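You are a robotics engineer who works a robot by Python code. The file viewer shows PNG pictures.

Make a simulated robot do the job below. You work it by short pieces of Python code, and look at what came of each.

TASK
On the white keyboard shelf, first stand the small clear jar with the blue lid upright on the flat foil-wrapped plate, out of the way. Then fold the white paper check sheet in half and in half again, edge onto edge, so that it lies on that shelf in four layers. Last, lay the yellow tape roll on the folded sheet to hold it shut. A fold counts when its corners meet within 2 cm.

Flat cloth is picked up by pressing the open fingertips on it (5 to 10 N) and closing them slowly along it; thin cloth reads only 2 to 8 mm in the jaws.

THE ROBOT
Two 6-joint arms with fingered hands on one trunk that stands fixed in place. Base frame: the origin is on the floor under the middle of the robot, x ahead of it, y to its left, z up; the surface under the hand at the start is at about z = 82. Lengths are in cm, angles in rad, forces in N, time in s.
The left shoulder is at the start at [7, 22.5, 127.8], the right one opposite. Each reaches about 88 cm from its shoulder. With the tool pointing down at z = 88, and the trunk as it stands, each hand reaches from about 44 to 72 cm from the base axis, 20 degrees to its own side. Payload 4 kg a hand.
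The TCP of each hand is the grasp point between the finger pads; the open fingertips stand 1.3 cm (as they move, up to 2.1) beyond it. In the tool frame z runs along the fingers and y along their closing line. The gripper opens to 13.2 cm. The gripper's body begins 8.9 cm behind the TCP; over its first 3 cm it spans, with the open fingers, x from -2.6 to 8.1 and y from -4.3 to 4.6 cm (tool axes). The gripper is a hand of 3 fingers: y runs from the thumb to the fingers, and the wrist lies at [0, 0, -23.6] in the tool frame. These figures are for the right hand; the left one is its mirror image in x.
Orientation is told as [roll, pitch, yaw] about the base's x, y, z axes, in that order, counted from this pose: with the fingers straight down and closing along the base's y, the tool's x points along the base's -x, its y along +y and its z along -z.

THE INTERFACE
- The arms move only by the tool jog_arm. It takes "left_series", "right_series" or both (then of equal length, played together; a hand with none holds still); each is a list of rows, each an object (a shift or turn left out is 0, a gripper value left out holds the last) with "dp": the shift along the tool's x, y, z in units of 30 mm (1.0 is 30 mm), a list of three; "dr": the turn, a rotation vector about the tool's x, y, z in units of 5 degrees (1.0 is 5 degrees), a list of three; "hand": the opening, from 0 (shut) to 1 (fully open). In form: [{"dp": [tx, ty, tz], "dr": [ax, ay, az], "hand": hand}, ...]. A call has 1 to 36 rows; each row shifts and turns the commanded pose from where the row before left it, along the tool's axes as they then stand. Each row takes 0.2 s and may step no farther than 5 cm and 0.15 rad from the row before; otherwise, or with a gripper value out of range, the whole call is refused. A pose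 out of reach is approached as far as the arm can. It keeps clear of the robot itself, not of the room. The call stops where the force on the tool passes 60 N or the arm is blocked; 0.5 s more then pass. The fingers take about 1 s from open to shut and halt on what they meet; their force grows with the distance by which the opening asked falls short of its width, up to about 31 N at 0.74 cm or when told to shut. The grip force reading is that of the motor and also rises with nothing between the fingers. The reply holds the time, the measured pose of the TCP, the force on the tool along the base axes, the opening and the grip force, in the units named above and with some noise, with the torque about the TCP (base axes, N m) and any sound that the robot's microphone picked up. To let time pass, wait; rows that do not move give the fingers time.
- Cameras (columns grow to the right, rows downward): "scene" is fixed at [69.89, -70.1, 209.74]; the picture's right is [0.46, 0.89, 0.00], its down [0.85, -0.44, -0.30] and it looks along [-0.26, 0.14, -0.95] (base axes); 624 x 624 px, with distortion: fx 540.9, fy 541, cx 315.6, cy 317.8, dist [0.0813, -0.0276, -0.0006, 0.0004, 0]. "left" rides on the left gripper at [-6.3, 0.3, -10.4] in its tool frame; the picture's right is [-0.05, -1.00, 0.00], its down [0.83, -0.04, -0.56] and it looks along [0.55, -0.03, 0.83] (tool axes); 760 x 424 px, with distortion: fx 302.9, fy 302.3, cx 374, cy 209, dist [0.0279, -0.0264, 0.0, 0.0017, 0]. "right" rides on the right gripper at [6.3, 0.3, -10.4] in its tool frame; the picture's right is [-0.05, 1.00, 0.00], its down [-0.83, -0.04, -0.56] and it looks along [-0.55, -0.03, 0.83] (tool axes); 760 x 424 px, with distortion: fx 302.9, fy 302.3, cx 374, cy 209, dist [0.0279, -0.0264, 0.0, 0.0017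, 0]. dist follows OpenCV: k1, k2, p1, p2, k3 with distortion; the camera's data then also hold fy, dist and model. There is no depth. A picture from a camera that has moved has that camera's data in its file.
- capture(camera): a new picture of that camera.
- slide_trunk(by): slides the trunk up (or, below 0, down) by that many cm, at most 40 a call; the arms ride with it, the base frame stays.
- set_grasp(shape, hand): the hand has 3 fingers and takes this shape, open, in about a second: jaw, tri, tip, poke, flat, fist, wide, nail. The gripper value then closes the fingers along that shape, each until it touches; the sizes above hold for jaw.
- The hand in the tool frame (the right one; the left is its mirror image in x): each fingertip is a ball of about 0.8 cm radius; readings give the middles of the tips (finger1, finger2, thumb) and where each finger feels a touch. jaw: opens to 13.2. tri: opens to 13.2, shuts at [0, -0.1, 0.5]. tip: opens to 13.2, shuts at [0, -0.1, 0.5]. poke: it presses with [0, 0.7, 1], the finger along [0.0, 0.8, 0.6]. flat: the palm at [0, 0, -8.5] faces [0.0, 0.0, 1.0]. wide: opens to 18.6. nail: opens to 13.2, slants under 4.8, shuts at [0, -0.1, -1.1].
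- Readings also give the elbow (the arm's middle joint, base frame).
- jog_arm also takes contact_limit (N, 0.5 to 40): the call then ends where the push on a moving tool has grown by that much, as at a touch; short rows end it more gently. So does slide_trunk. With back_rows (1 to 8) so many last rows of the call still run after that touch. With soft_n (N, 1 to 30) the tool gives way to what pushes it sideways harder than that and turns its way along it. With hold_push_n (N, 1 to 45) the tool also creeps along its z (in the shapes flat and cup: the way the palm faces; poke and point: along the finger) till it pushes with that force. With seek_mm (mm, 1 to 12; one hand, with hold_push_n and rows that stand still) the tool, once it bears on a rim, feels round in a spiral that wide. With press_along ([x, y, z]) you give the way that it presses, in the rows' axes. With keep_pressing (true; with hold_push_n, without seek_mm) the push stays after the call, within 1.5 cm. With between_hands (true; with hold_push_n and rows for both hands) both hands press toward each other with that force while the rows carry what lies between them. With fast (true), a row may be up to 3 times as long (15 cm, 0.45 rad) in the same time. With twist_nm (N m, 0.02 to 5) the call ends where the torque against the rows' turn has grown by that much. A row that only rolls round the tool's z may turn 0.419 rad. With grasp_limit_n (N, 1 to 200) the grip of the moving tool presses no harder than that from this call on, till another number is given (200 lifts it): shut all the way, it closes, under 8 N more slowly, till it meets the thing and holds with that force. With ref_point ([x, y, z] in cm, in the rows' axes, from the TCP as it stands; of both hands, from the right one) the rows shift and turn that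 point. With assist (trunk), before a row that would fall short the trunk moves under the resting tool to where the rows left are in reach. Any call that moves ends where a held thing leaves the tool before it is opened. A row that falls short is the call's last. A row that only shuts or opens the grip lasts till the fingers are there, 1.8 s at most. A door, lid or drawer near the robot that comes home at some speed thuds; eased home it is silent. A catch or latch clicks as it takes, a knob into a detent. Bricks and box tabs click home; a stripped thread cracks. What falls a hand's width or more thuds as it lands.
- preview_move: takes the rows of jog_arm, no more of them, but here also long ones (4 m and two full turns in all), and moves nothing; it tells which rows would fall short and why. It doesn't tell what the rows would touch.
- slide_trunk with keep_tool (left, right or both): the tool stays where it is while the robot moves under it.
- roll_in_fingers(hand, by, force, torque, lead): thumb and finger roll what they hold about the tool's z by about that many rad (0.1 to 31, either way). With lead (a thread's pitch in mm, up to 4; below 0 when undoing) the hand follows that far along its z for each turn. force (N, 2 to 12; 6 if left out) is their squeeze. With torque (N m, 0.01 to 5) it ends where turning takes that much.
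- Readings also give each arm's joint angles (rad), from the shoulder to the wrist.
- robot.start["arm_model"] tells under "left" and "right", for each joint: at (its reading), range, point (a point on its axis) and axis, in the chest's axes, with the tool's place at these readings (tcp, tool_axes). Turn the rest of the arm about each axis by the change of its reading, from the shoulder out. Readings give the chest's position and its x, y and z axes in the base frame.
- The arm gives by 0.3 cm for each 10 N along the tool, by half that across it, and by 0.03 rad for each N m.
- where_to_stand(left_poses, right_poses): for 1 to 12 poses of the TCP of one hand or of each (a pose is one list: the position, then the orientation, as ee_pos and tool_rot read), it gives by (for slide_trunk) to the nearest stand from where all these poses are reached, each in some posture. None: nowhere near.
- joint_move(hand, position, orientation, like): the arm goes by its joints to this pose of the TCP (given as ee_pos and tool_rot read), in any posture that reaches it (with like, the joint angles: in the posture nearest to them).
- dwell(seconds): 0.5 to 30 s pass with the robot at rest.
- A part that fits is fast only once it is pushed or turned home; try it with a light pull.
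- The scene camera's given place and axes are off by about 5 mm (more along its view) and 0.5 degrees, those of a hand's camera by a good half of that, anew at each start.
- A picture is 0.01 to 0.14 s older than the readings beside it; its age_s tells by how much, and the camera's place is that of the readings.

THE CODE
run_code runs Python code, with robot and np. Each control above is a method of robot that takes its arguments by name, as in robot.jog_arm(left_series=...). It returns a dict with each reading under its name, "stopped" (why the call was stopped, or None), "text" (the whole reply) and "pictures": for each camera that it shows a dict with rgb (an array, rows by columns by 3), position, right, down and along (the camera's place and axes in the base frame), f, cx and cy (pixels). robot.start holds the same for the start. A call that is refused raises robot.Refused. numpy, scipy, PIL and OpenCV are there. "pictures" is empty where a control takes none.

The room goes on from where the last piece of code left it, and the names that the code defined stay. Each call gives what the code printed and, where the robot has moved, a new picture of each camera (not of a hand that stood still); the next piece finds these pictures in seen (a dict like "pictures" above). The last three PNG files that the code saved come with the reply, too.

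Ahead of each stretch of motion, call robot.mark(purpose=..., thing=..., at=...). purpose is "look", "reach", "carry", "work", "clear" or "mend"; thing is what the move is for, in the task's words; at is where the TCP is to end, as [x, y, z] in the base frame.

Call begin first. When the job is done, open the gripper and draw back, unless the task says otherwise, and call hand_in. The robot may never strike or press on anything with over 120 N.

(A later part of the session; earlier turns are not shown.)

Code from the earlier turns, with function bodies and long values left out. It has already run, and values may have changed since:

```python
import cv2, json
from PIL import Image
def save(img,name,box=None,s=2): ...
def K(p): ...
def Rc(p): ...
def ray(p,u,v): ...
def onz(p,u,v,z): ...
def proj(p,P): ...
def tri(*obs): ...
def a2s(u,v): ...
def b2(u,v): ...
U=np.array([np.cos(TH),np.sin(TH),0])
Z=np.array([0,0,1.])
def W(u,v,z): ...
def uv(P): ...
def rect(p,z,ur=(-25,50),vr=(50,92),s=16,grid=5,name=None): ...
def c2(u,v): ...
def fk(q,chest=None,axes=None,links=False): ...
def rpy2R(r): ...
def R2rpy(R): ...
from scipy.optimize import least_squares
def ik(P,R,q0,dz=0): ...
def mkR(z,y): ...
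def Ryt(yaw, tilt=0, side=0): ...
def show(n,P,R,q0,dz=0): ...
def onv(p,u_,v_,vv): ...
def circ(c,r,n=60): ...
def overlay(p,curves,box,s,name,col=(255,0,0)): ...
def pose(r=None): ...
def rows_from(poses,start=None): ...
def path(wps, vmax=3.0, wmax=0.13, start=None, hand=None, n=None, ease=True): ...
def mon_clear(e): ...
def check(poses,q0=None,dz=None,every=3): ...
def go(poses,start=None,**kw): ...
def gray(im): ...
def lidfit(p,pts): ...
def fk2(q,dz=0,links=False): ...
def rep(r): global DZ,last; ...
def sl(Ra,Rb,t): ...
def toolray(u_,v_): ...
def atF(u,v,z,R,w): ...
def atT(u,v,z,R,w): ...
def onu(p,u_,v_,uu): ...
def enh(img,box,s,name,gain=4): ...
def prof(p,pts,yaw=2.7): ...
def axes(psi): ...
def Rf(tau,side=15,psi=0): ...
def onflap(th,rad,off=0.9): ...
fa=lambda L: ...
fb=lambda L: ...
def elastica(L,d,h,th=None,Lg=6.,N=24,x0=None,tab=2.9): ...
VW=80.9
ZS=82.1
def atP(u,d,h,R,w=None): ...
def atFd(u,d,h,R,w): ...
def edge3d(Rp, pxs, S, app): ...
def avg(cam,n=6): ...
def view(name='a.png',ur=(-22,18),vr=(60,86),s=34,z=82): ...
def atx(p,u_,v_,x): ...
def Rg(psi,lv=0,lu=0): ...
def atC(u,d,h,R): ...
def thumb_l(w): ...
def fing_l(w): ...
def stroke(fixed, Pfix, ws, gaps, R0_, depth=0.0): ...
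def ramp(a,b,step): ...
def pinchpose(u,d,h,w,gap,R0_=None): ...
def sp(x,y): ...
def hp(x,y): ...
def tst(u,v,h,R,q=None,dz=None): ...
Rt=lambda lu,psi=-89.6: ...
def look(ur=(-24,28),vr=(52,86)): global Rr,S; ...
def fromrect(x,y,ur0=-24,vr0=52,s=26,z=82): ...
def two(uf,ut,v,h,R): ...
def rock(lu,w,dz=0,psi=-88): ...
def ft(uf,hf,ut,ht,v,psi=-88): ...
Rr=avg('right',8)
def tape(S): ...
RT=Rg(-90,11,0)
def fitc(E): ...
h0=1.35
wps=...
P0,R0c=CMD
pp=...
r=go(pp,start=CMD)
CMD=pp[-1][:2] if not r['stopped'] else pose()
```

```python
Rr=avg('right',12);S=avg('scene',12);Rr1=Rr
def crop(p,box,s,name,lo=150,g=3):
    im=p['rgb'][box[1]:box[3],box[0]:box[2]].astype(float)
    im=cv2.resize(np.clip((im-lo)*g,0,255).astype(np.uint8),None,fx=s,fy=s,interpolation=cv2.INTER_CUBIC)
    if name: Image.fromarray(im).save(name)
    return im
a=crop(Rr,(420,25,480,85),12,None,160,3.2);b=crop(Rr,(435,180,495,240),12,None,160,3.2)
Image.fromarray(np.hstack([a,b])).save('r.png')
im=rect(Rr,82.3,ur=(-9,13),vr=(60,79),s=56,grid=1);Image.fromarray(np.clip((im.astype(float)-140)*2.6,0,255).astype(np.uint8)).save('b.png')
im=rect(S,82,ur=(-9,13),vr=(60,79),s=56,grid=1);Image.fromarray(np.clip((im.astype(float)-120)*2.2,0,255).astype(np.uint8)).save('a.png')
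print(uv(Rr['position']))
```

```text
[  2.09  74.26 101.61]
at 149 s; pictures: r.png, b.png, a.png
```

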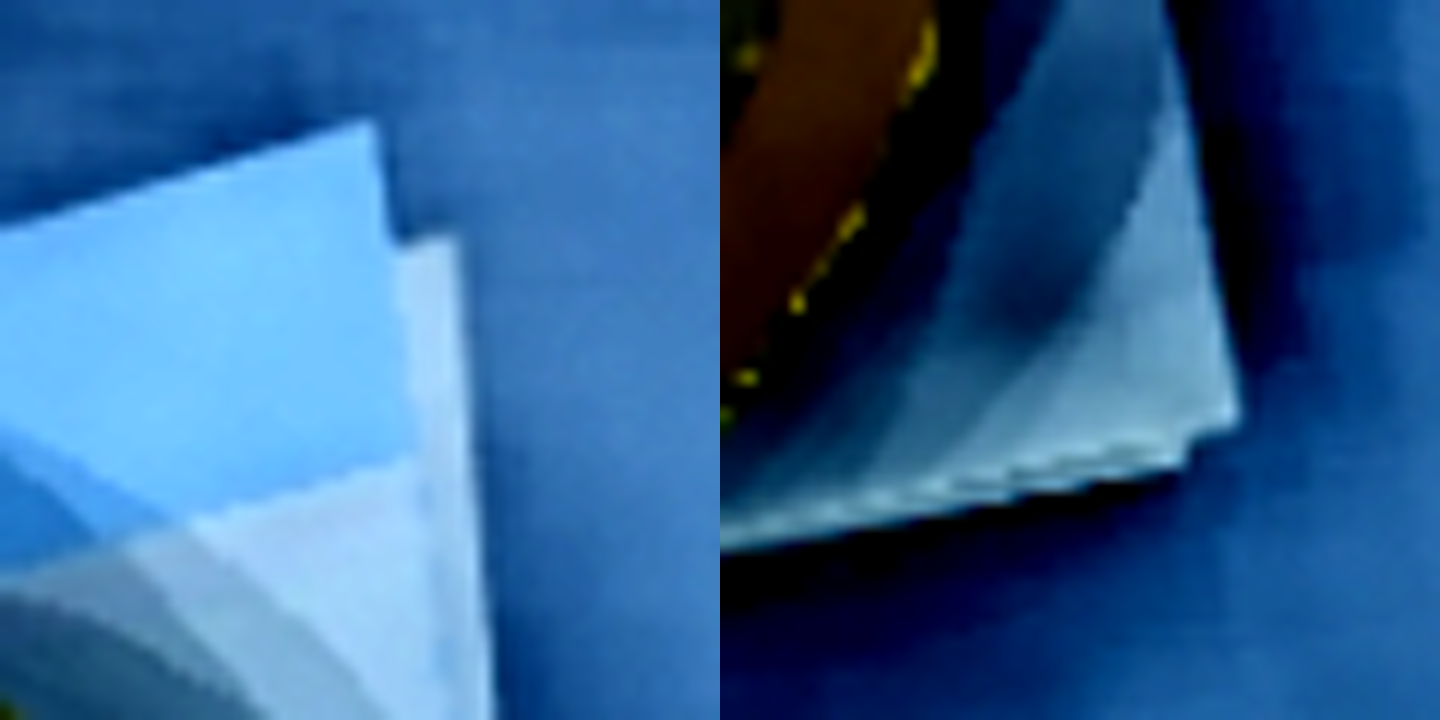

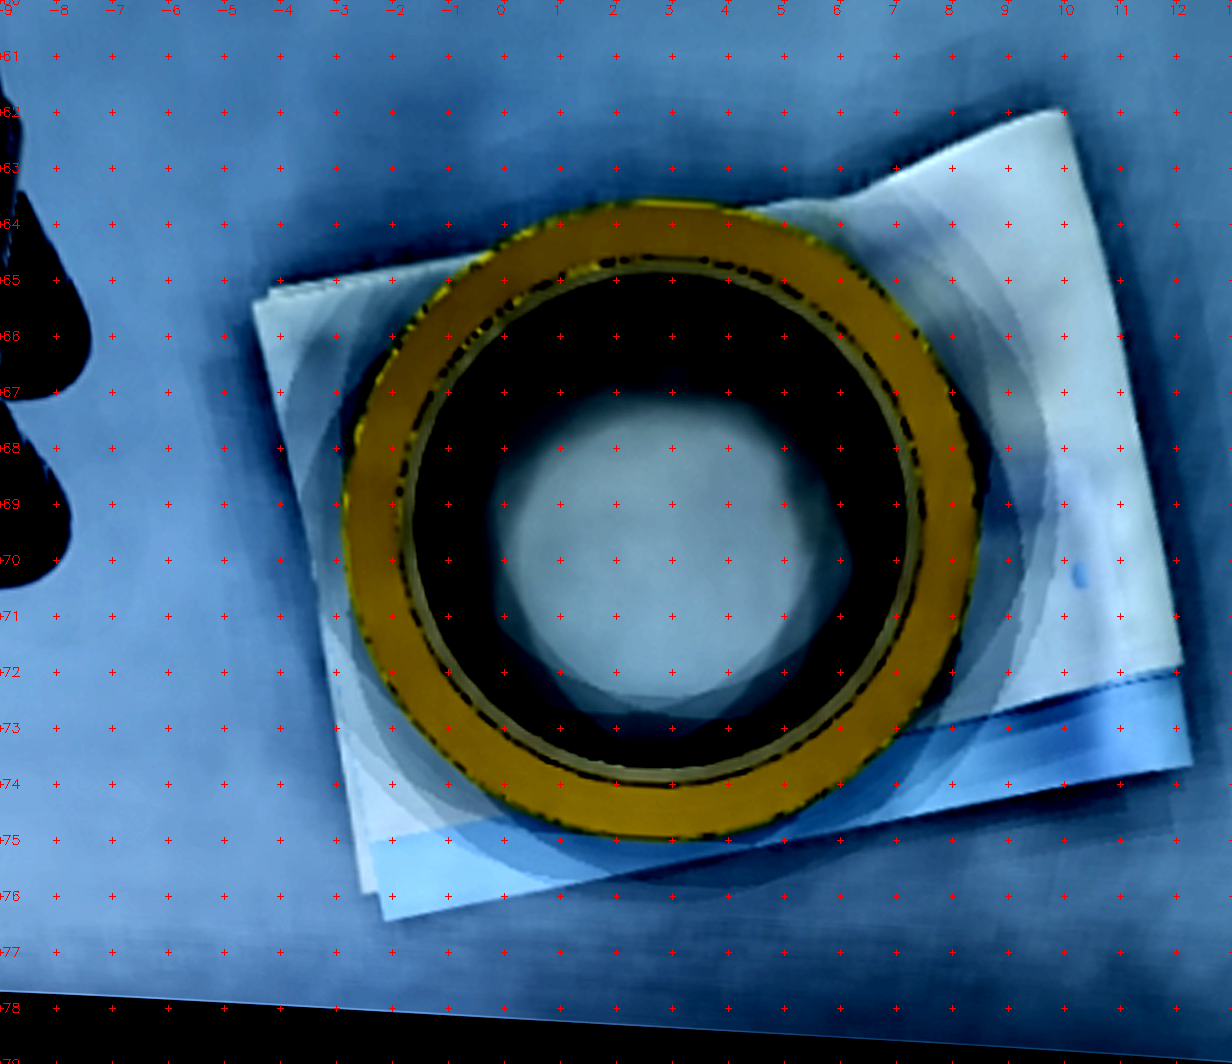

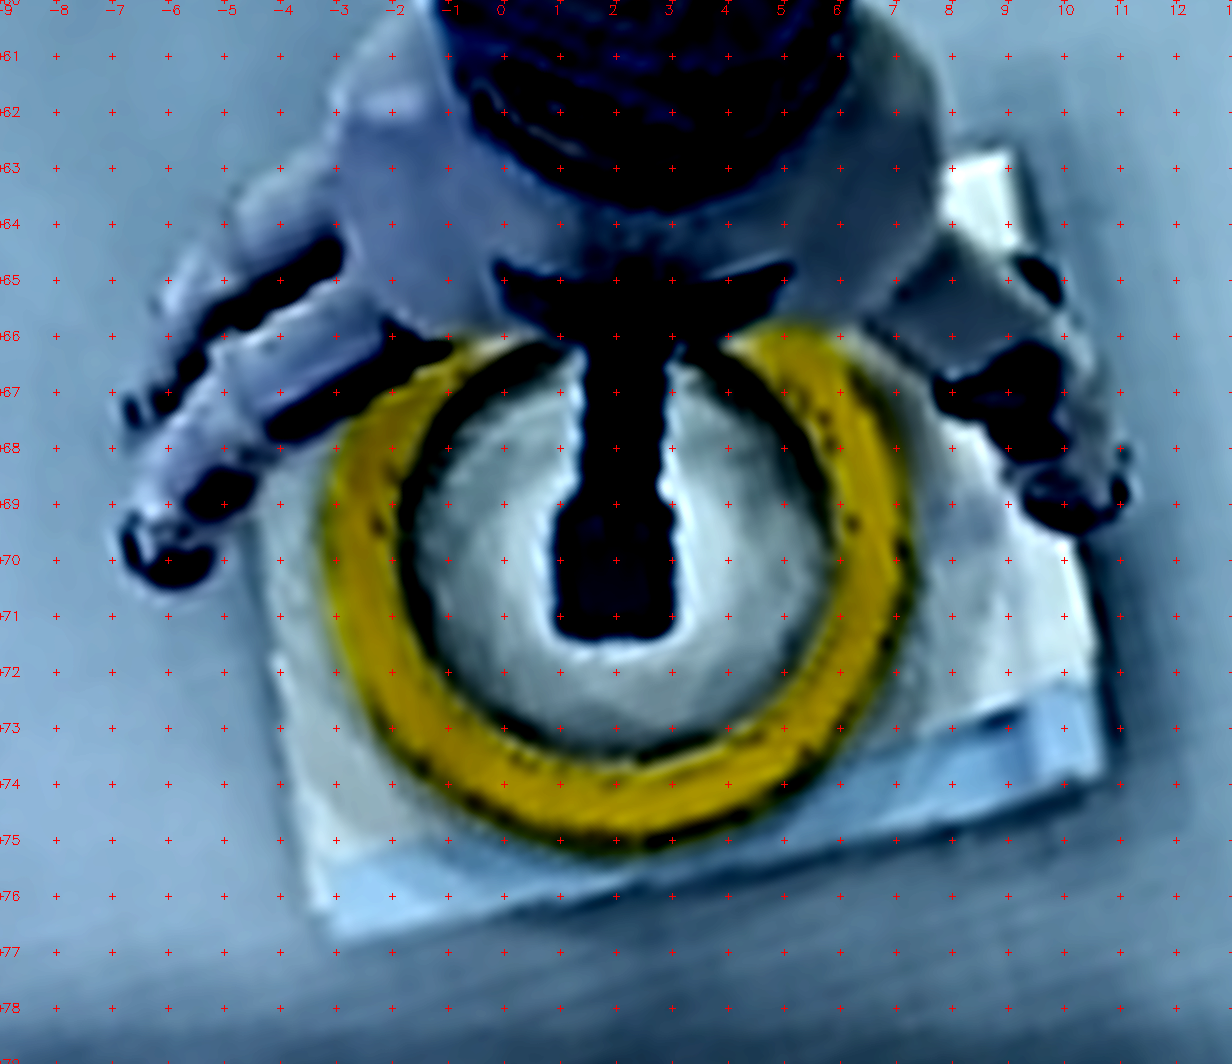

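```python
def pair(F1,T,hf,ht,lv=-5):
    # far finger at F1, thumb at T (u,v); the near finger stays a little higher
    F1=np.array(F1,float);T=np.array(T,float)
    L=np.linalg.norm(W(*T,ht)-W(*F1,hf));w=np.sqrt(L*L-1.44)-1.72
    f1=fing_l(w)+np.array([1.2,0,0]);t=thumb_l(w)
    def res(x):
        R=Rg(x[0],lv,x[1]);return R@(t-f1)-(W(*T,ht)-W(*F1,hf))
    x=least_squares(res,[-92,0]).x;R=Rg(x[0],lv,x[1])
    return (W(*F1,ZS+hf)-R@f1,R,w/13.2)
F1=np.array([-3.35,66.9]);T1=np.array([8.3,64.7])
A=pair(F1,T1,3.6,3.6);print(A[2]*13.2,uv(A[0]),[uv(A[0]+A[1]@(fing_l(A[2]*13.2)+np.array([s*1.2,0,0]))) for s in (1,-1)])
pp=path([A[:2]],vmax=1.5,wmax=0.08,start=CMD,hand=(1.0,A[2],0,0.9))
check(pp,None,None,2)
robot.mark(purpose="mend",thing="white paper check sheet",at=[float(x) for x in pair(F1,T1,0.95,0.95)[0]])
r=go(pp,start=CMD); CMD=pp[-1][:2] if not r['stopped'] else pose()
Rr=avg('right',8);S=avg('scene',12)
Image.fromarray(Rr['rgb']).resize((1520,848),Image.LANCZOS).save('r.png')
im=rect(S,82,ur=(-9,13),vr=(60,79),s=56,grid=1);Image.fromarray(np.clip((im.astype(float)-120)*2.2,0,255).astype(np.uint8)).save('a.png')
im=rect(Rr,82.3,ur=(-9,13),vr=(60,79),s=56,grid=1);Image.fromarray(np.clip((im.astype(float)-140)*2.6,0,255).astype(np.uint8)).save('b.png');print(uv(Rr['position']))
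```

```text
10.075020135633514 [ 2.37 65.25 86.22] [array([-3.35, 66.9 , 85.7 ]), array([-3.55, 64.52, 85.91])]
0 [ 2.42 69.79 90.04] e0.00 [ 2.61  0.88  1.78  1.94  0.82 -0.45] elb [-18.  49. 132.] wr [  3.  66. 113.] mon 7.0
2 [ 2.4  68.16 88.67] e0.00 [ 2.57  0.86  1.75  2.07  0.83 -0.58] elb [-17.  50. 131.] wr [  3.  66. 112.] mon 8.0
4 [ 2.38 66.24 87.05] e0.00 [ 2.5   0.84  1.71  2.23  0.85 -0.72] elb [-15.  50. 131.] wr [  3.  67. 111.] mon 9.4
6 [ 2.37 65.25 86.22] e0.00 [ 2.46  0.82  1.69  2.31  0.87 -0.8 ] elb [-15.  51. 131.] wr [  3.  67. 110.] mon 10.3
rows 7 max err 0.00 max joint step 0.08 monitor 7.0
t 151.1 stop None | tcp [ 2.45 65.49 86.13] rpy [0.014, -0.085, 2.444] F [-0.07 -0.35  0.1 ] w 10.18 gf 0.1 dz -11.9
   q [2.457, 0.822, 0.0, 1.688, 2.309, 0.86, -0.801] elb [-16.28  49.14 130.91] tips [[-3.29, 67.19, 85.61], [-3.36, 64.77, 85.78], [8.42, 64.97, 85.66]]
   > right joints allow a turn about the tool's z of: [3.84, -2.094]
[ 2.77 72.45 95.77]
at 151 s; pictures: scene, right, r.png, a.png, b.png
```

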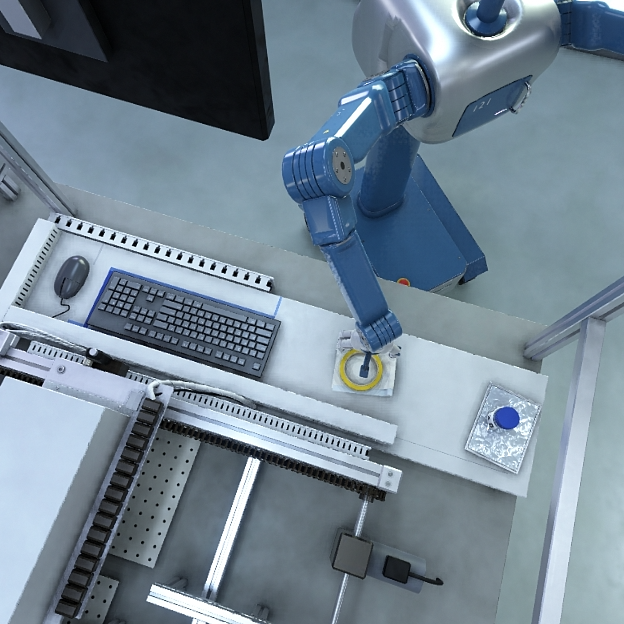

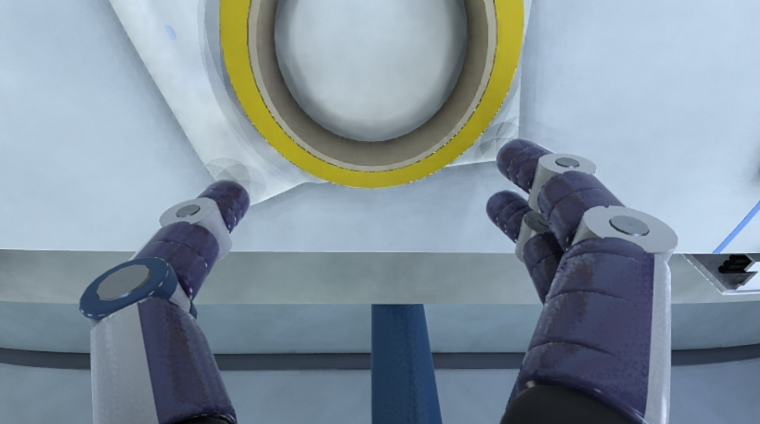

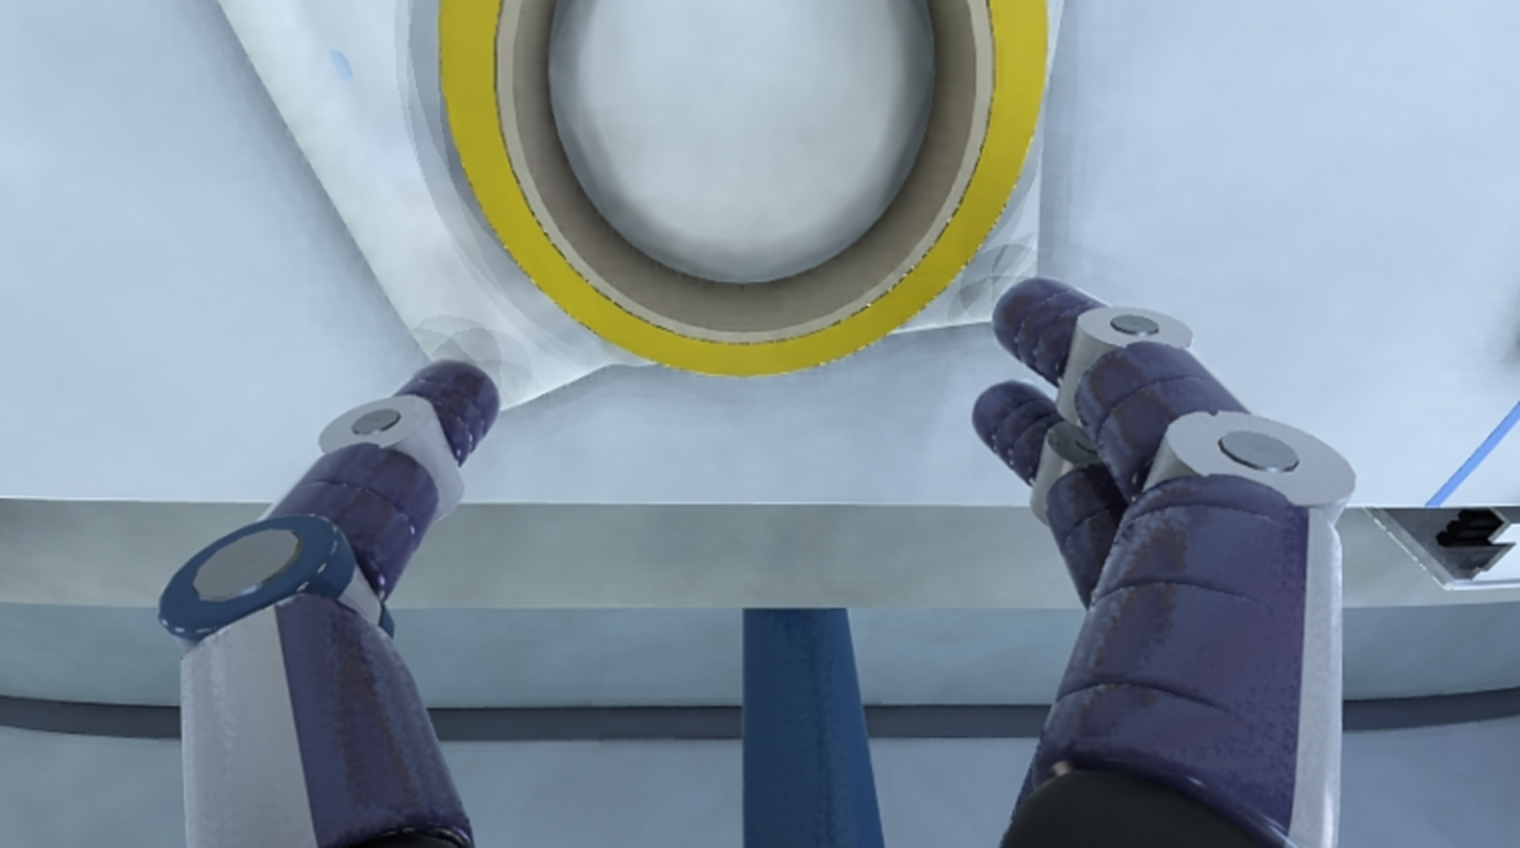

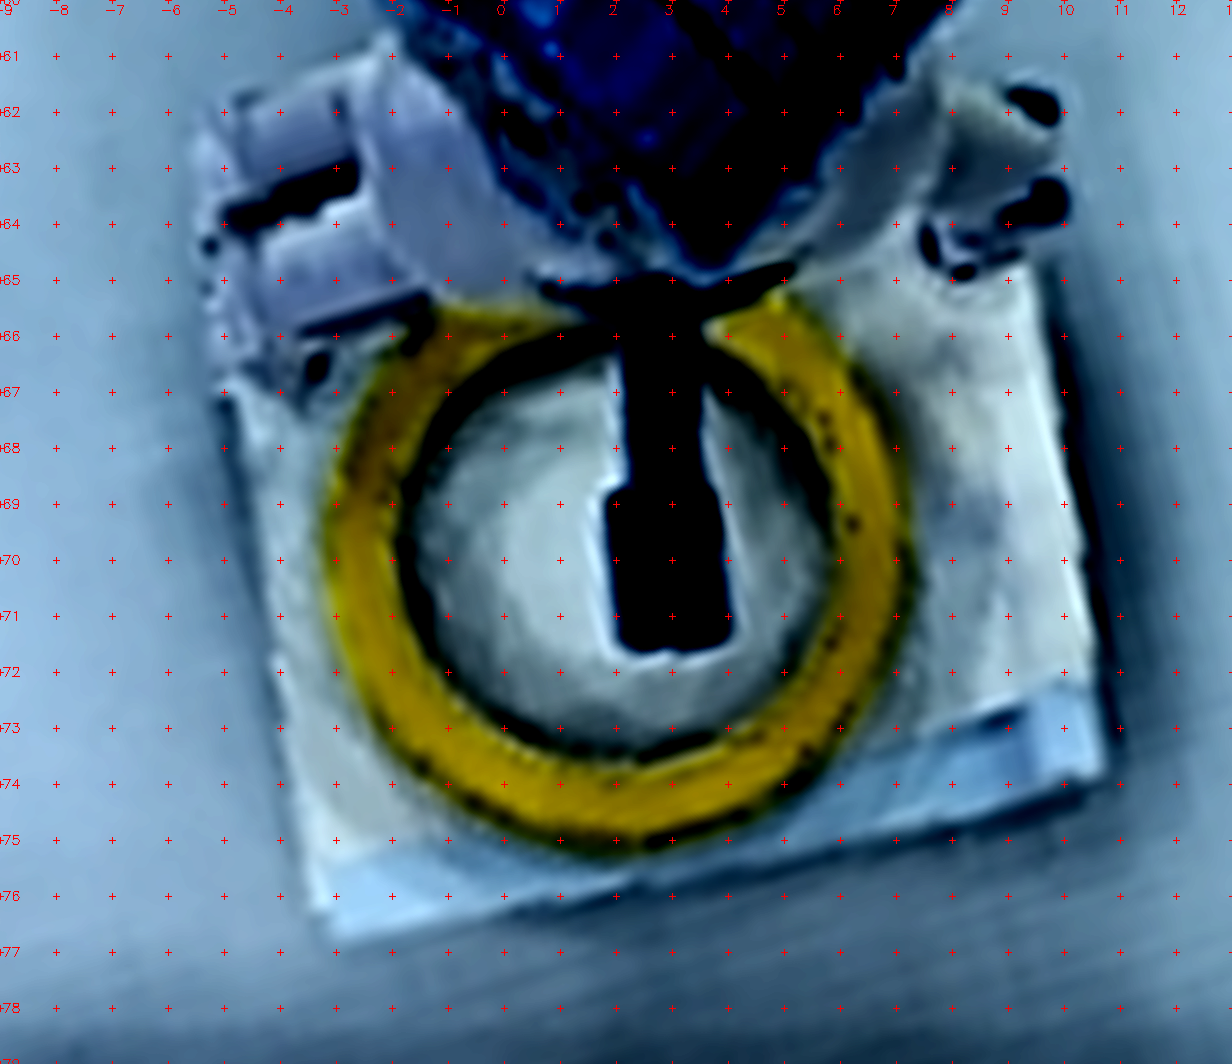

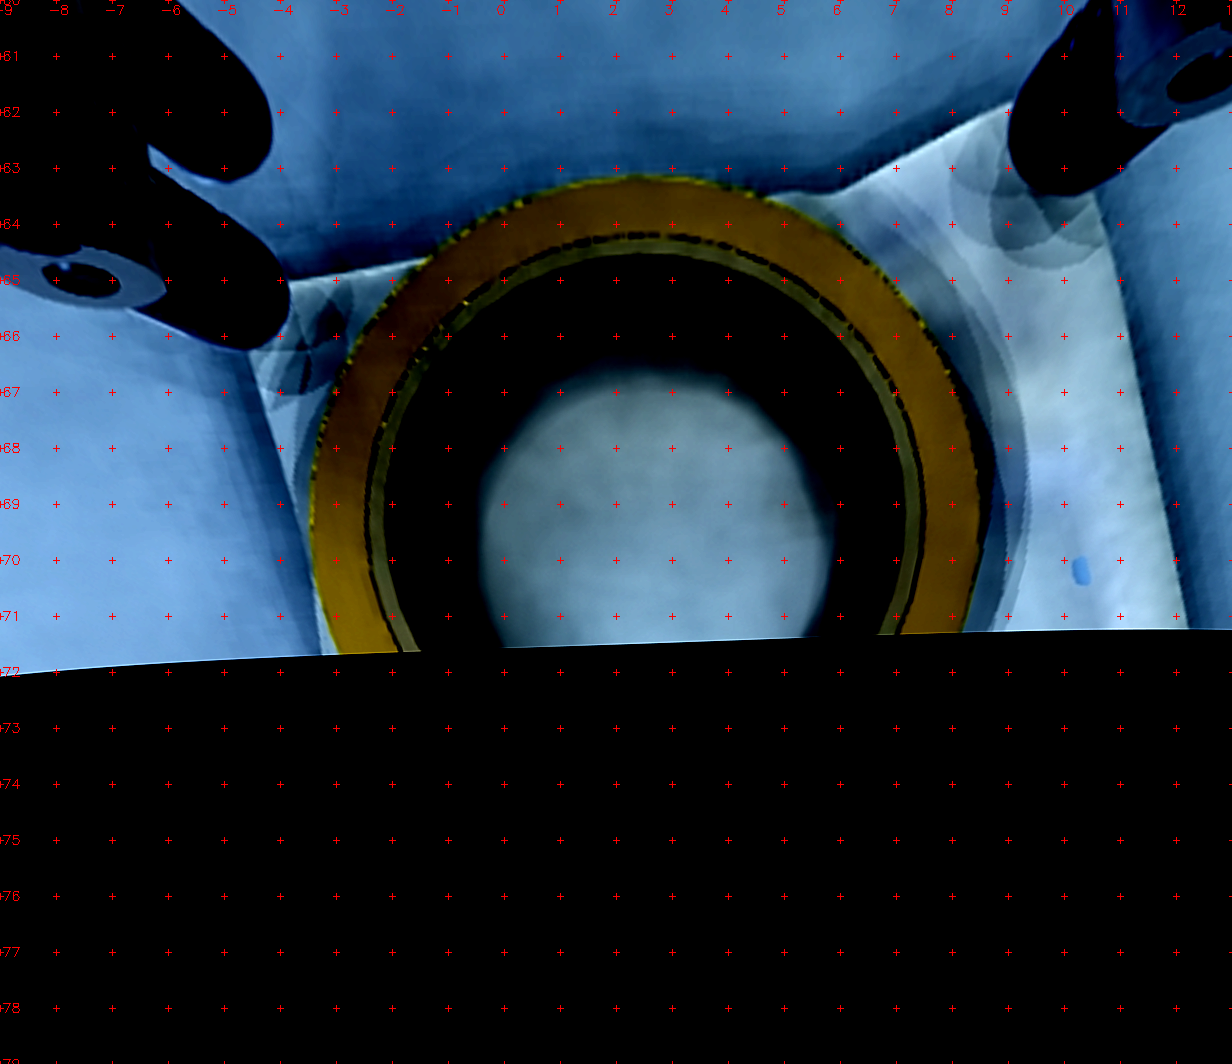

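```python
F1=np.array([-3.4,66.75]);T1=np.array([8.3,64.55])
pp=[pair(F1,T1,h,h-0.02) for h in (3.1,2.3,1.6,1.2,1.0,0.9)]
robot.mark(purpose="mend",thing="white paper check sheet",at=[float(x) for x in pp[-1][0]])
r=go(pp,start=CMD); CMD=pp[-1][:2] if not r['stopped'] else pose()
print('moment',uv(r['right_moment']))
Rr=avg('right',8);S=avg('scene',12)
Image.fromarray(Rr['rgb']).resize((1520,848),Image.LANCZOS).save('r.png')
im=rect(S,82,ur=(-9,13),vr=(60,79),s=56,grid=1);Image.fromarray(np.clip((im.astype(float)-120)*2.2,0,255).astype(np.uint8)).save('a.png')
```

```text
t 152.8 stop None | tcp [ 2.32 65.31 83.48] rpy [0.012, -0.085, 2.445] F [ 0.57 -0.14  2.5 ] w 9.87 gf 0.1 dz -11.9
   q [2.384, 0.808, 0.0, 1.674, 2.33, 0.792, -0.817] elb [-15.1   49.44 130.3 ] tips [[-3.49, 66.96, 83.0], [-3.61, 64.59, 83.1], [8.29, 64.78, 83.03]]
   > right joints allow a turn about the tool's z of: [3.84, -2.094]
moment [ 0.02  0.11 -0.02]
at 153 s; pictures: scene, right, r.png, a.png
```

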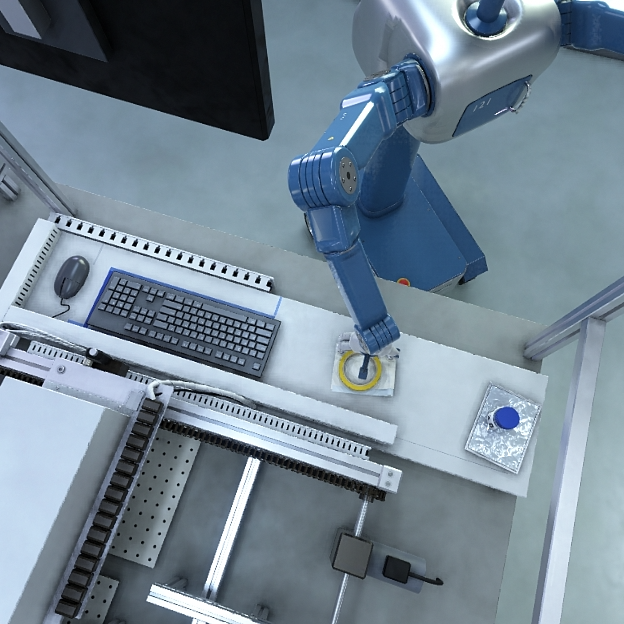

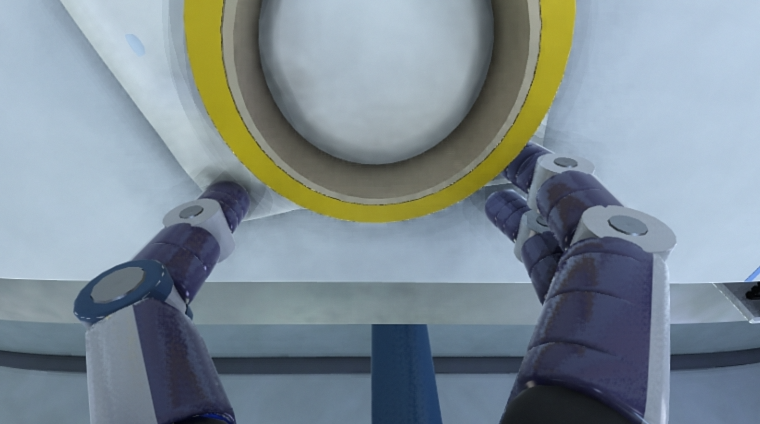

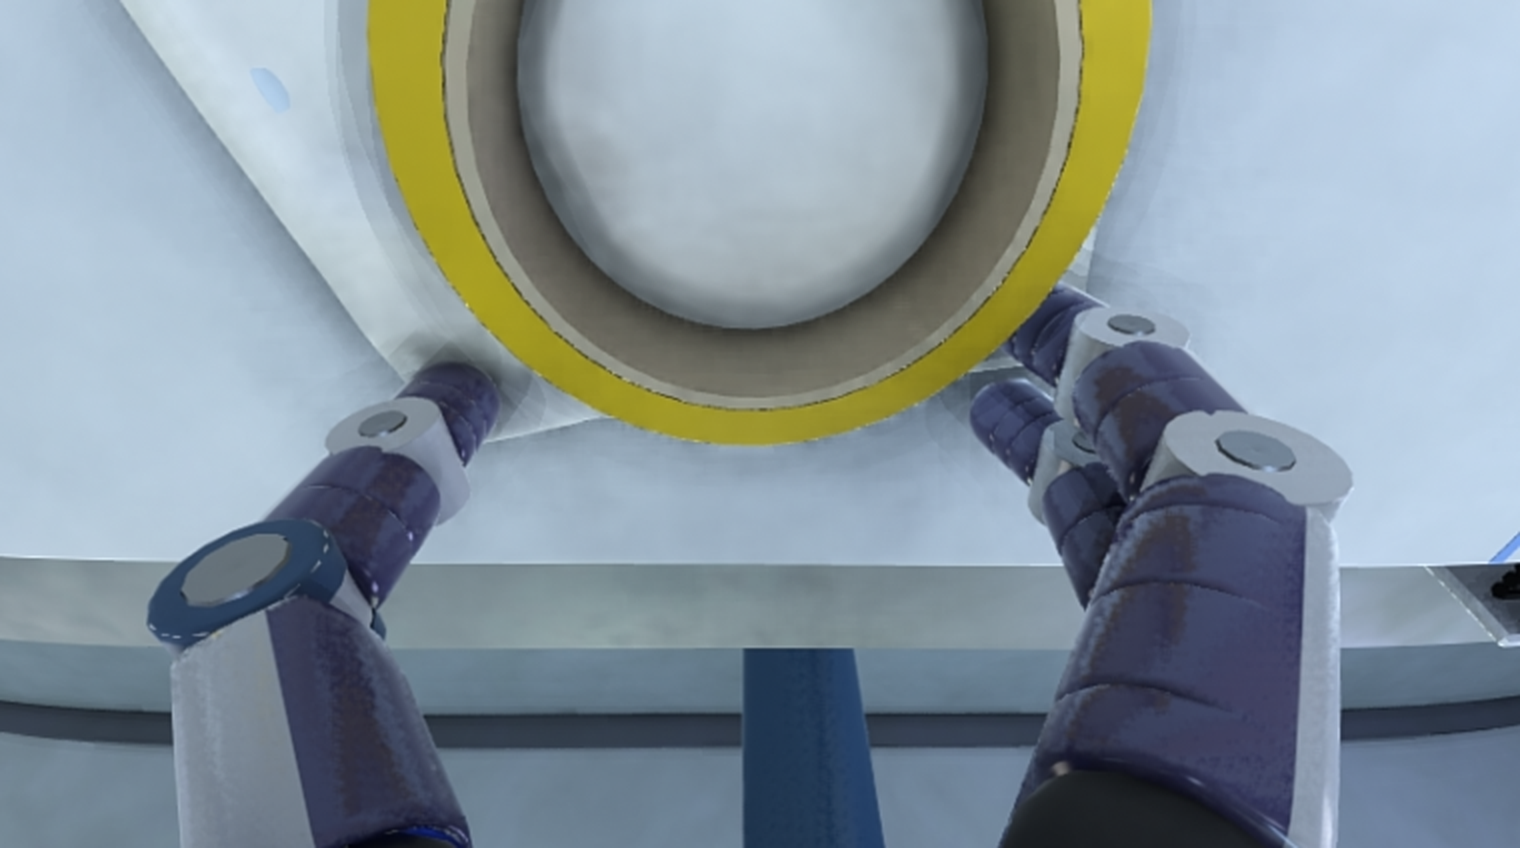

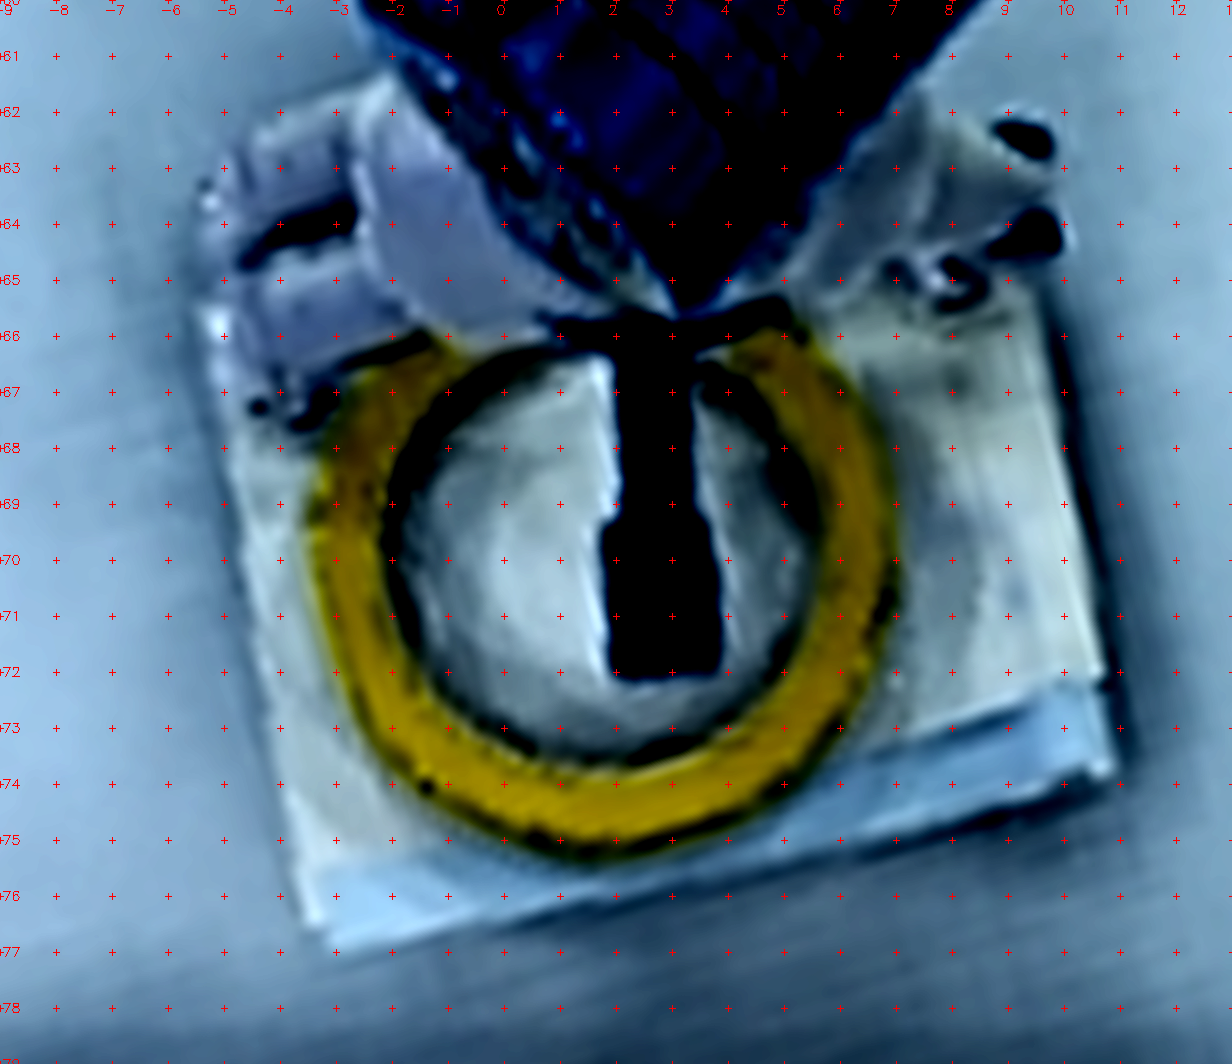

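```python
dF=np.array([0.42,-0.62])
pp=[pair(F1+dF*t,T1,0.87,0.87) for t in (0.3,0.7,1.0,1.0)]
print([round(p[2]*13.2,2) for p in pp])
robot.mark(purpose="mend",thing="white paper check sheet",at=[float(x) for x in pp[-1][0]])
r=go(pp,start=CMD); CMD=pp[-1][:2] if not r['stopped'] else pose()
print('moment',uv(r['right_moment']))
Rr=avg('right',8);S=avg('scene',16)
Image.fromarray(Rr['rgb']).resize((1520,848),Image.LANCZOS).save('r.png')
im=rect(S,82,ur=(-9,13),vr=(60,79),s=56,grid=1);Image.fromarray(np.clip((im.astype(float)-120)*2.2,0,255).astype(np.uint8)).save('a.png')
```

```text
[np.float64(9.97), np.float64(9.76), np.float64(9.61), np.float64(9.61)]
t 154.1 stop None | tcp [ 2.72 64.95 83.65] rpy [0.014, -0.088, 2.39] F [-1.06 -0.07  4.4 ] w 7.99 gf 1.9 dz -11.9
   q [2.384, 0.799, 0.0, 1.684, 2.335, 0.789, -0.757] elb [-14.87  49.87 130.34] tips [[-2.18, 66.15, 82.97], [-1.95, 63.88, 83.23], [7.29, 64.77, 83.08]]
   > right joints allow a turn about the tool's z of: [3.84, -2.094]
moment [-0.02 -0.01 -0.05]
at 154 s; pictures: scene, right, r.png, a.png
```

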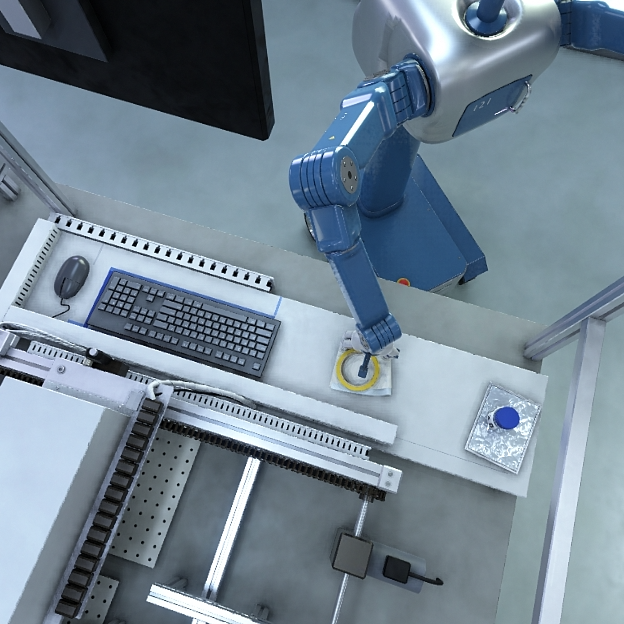

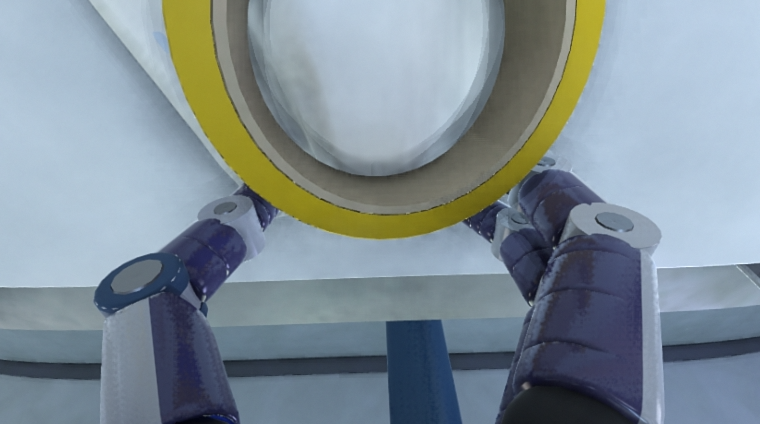

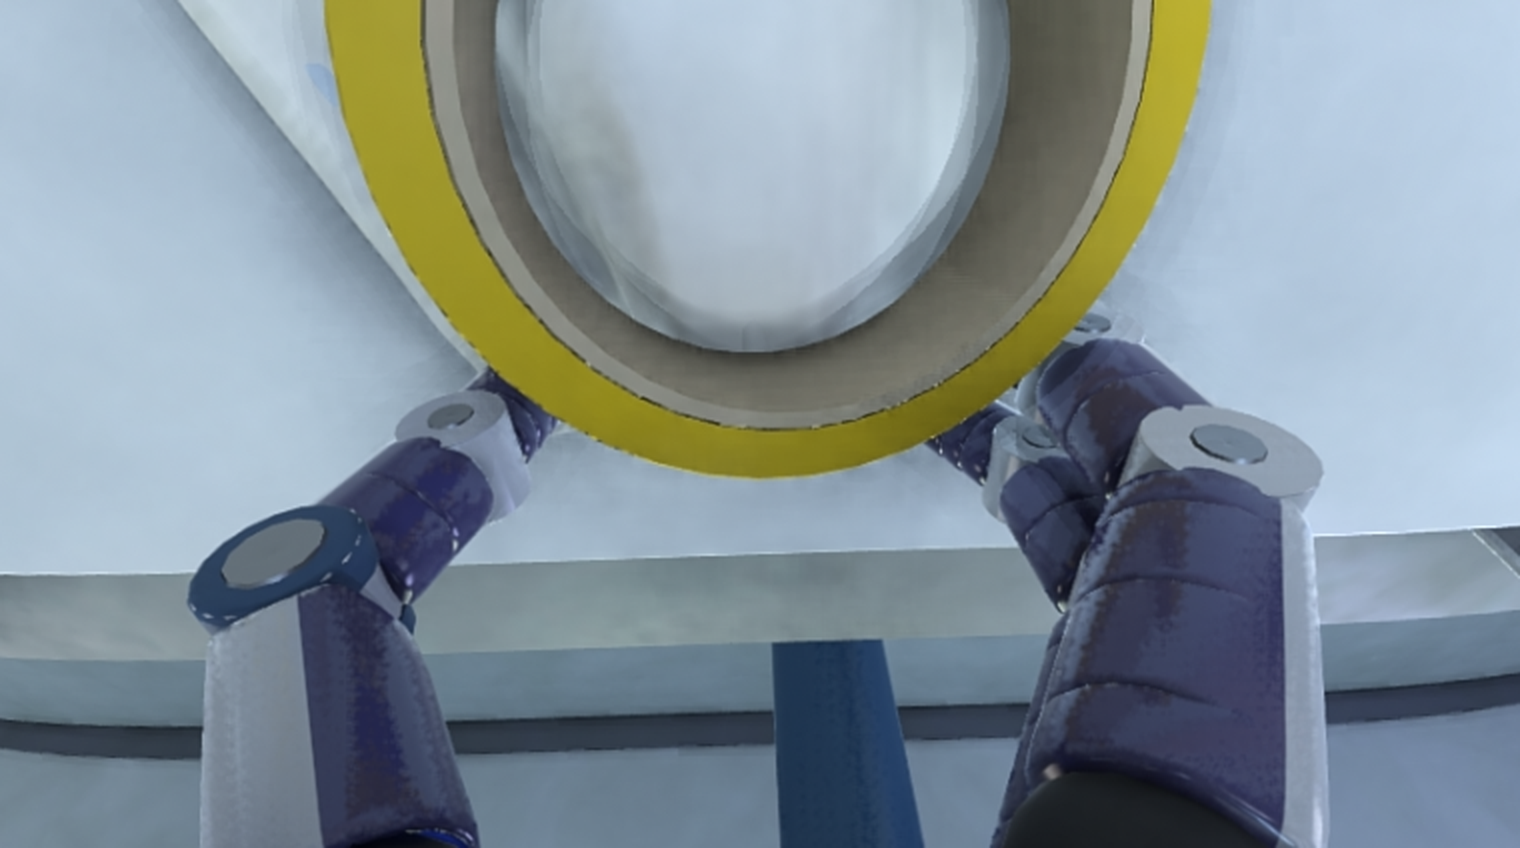

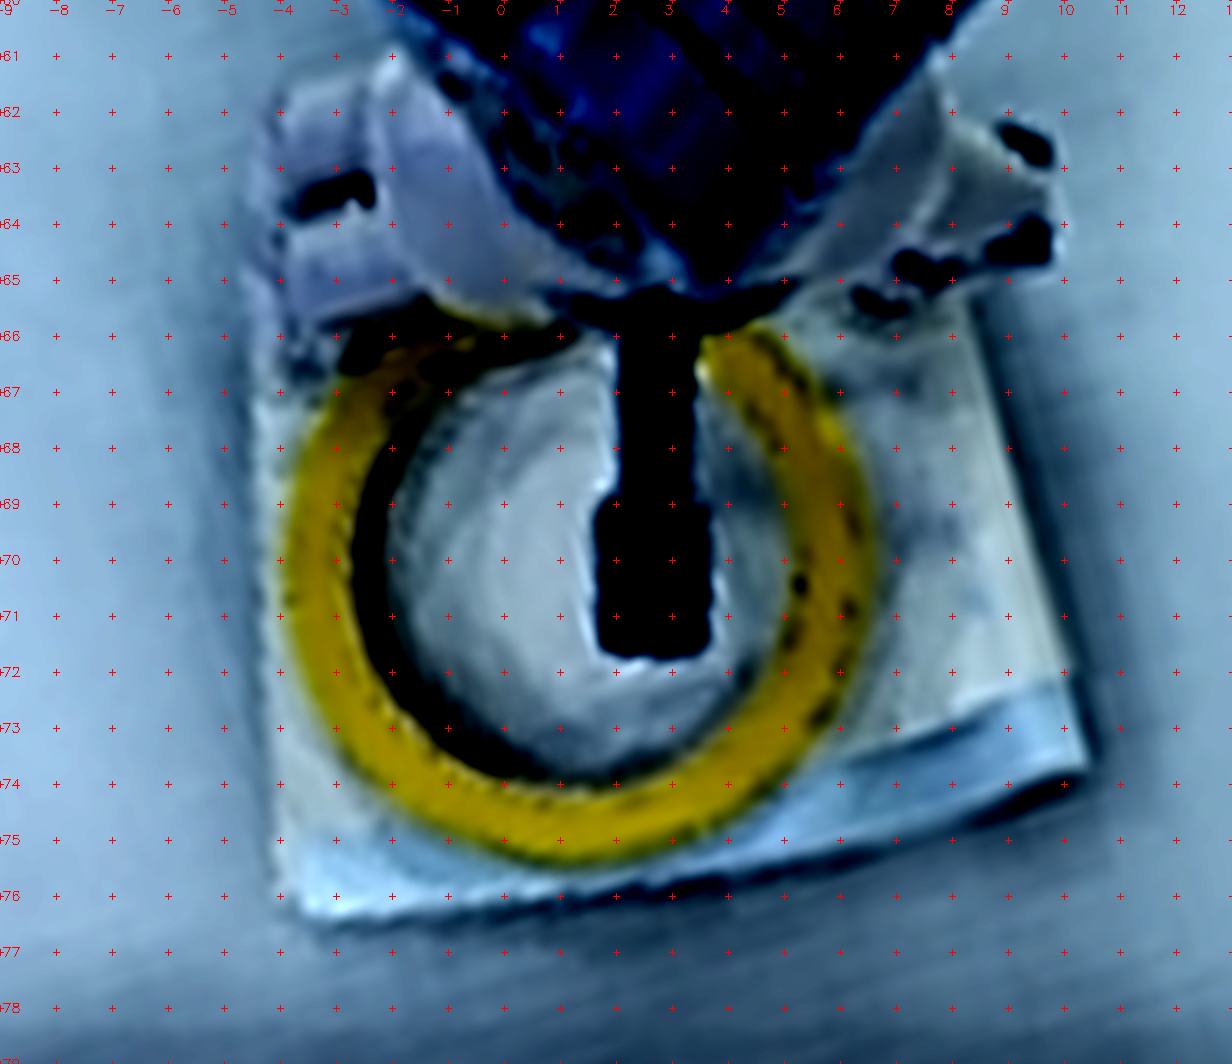

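```python
pp=[(CMD[0],CMD[1],9.98/13.2)]*2
robot.mark(purpose="mend",thing="white paper check sheet",at=[float(x) for x in CMD[0]])
r=go(pp,start=CMD)
if r['stopped']: CMD=pose()
print('moment',uv(r['right_moment']))
def look2():
    global S,Rr
    Rr=avg('right',8);S=avg('scene',16)
    Image.fromarray(Rr['rgb']).resize((1520,848),Image.LANCZOS).save('r.png')
    im=rect(S,82,ur=(-9,13),vr=(60,79),s=56,grid=1);Image.fromarray(np.clip((im.astype(float)-120)*2.2,0,255).astype(np.uint8)).save('a.png')
look2()
```

```text
t 156.2 stop None | tcp [ 2.73 64.97 83.67] rpy [0.014, -0.09, 2.392] F [ 0.78 -0.78  1.8 ] w 10.15 gf 0.0 dz -11.9
   q [2.386, 0.801, 0.0, 1.684, 2.335, 0.791, -0.757] elb [-14.83  49.53 130.29] tips [[-2.94, 66.32, 83.19], [-3.11, 63.94, 83.34], [8.85, 64.77, 83.13]]
   > right_mean force: [-0.19, -0.04, 0.83]
   > right joints allow a turn about the tool's z of: [3.84, -2.094]
moment [-0.01  0.08  0.03]
at 156 s; pictures: scene, right, r.png, a.png
```

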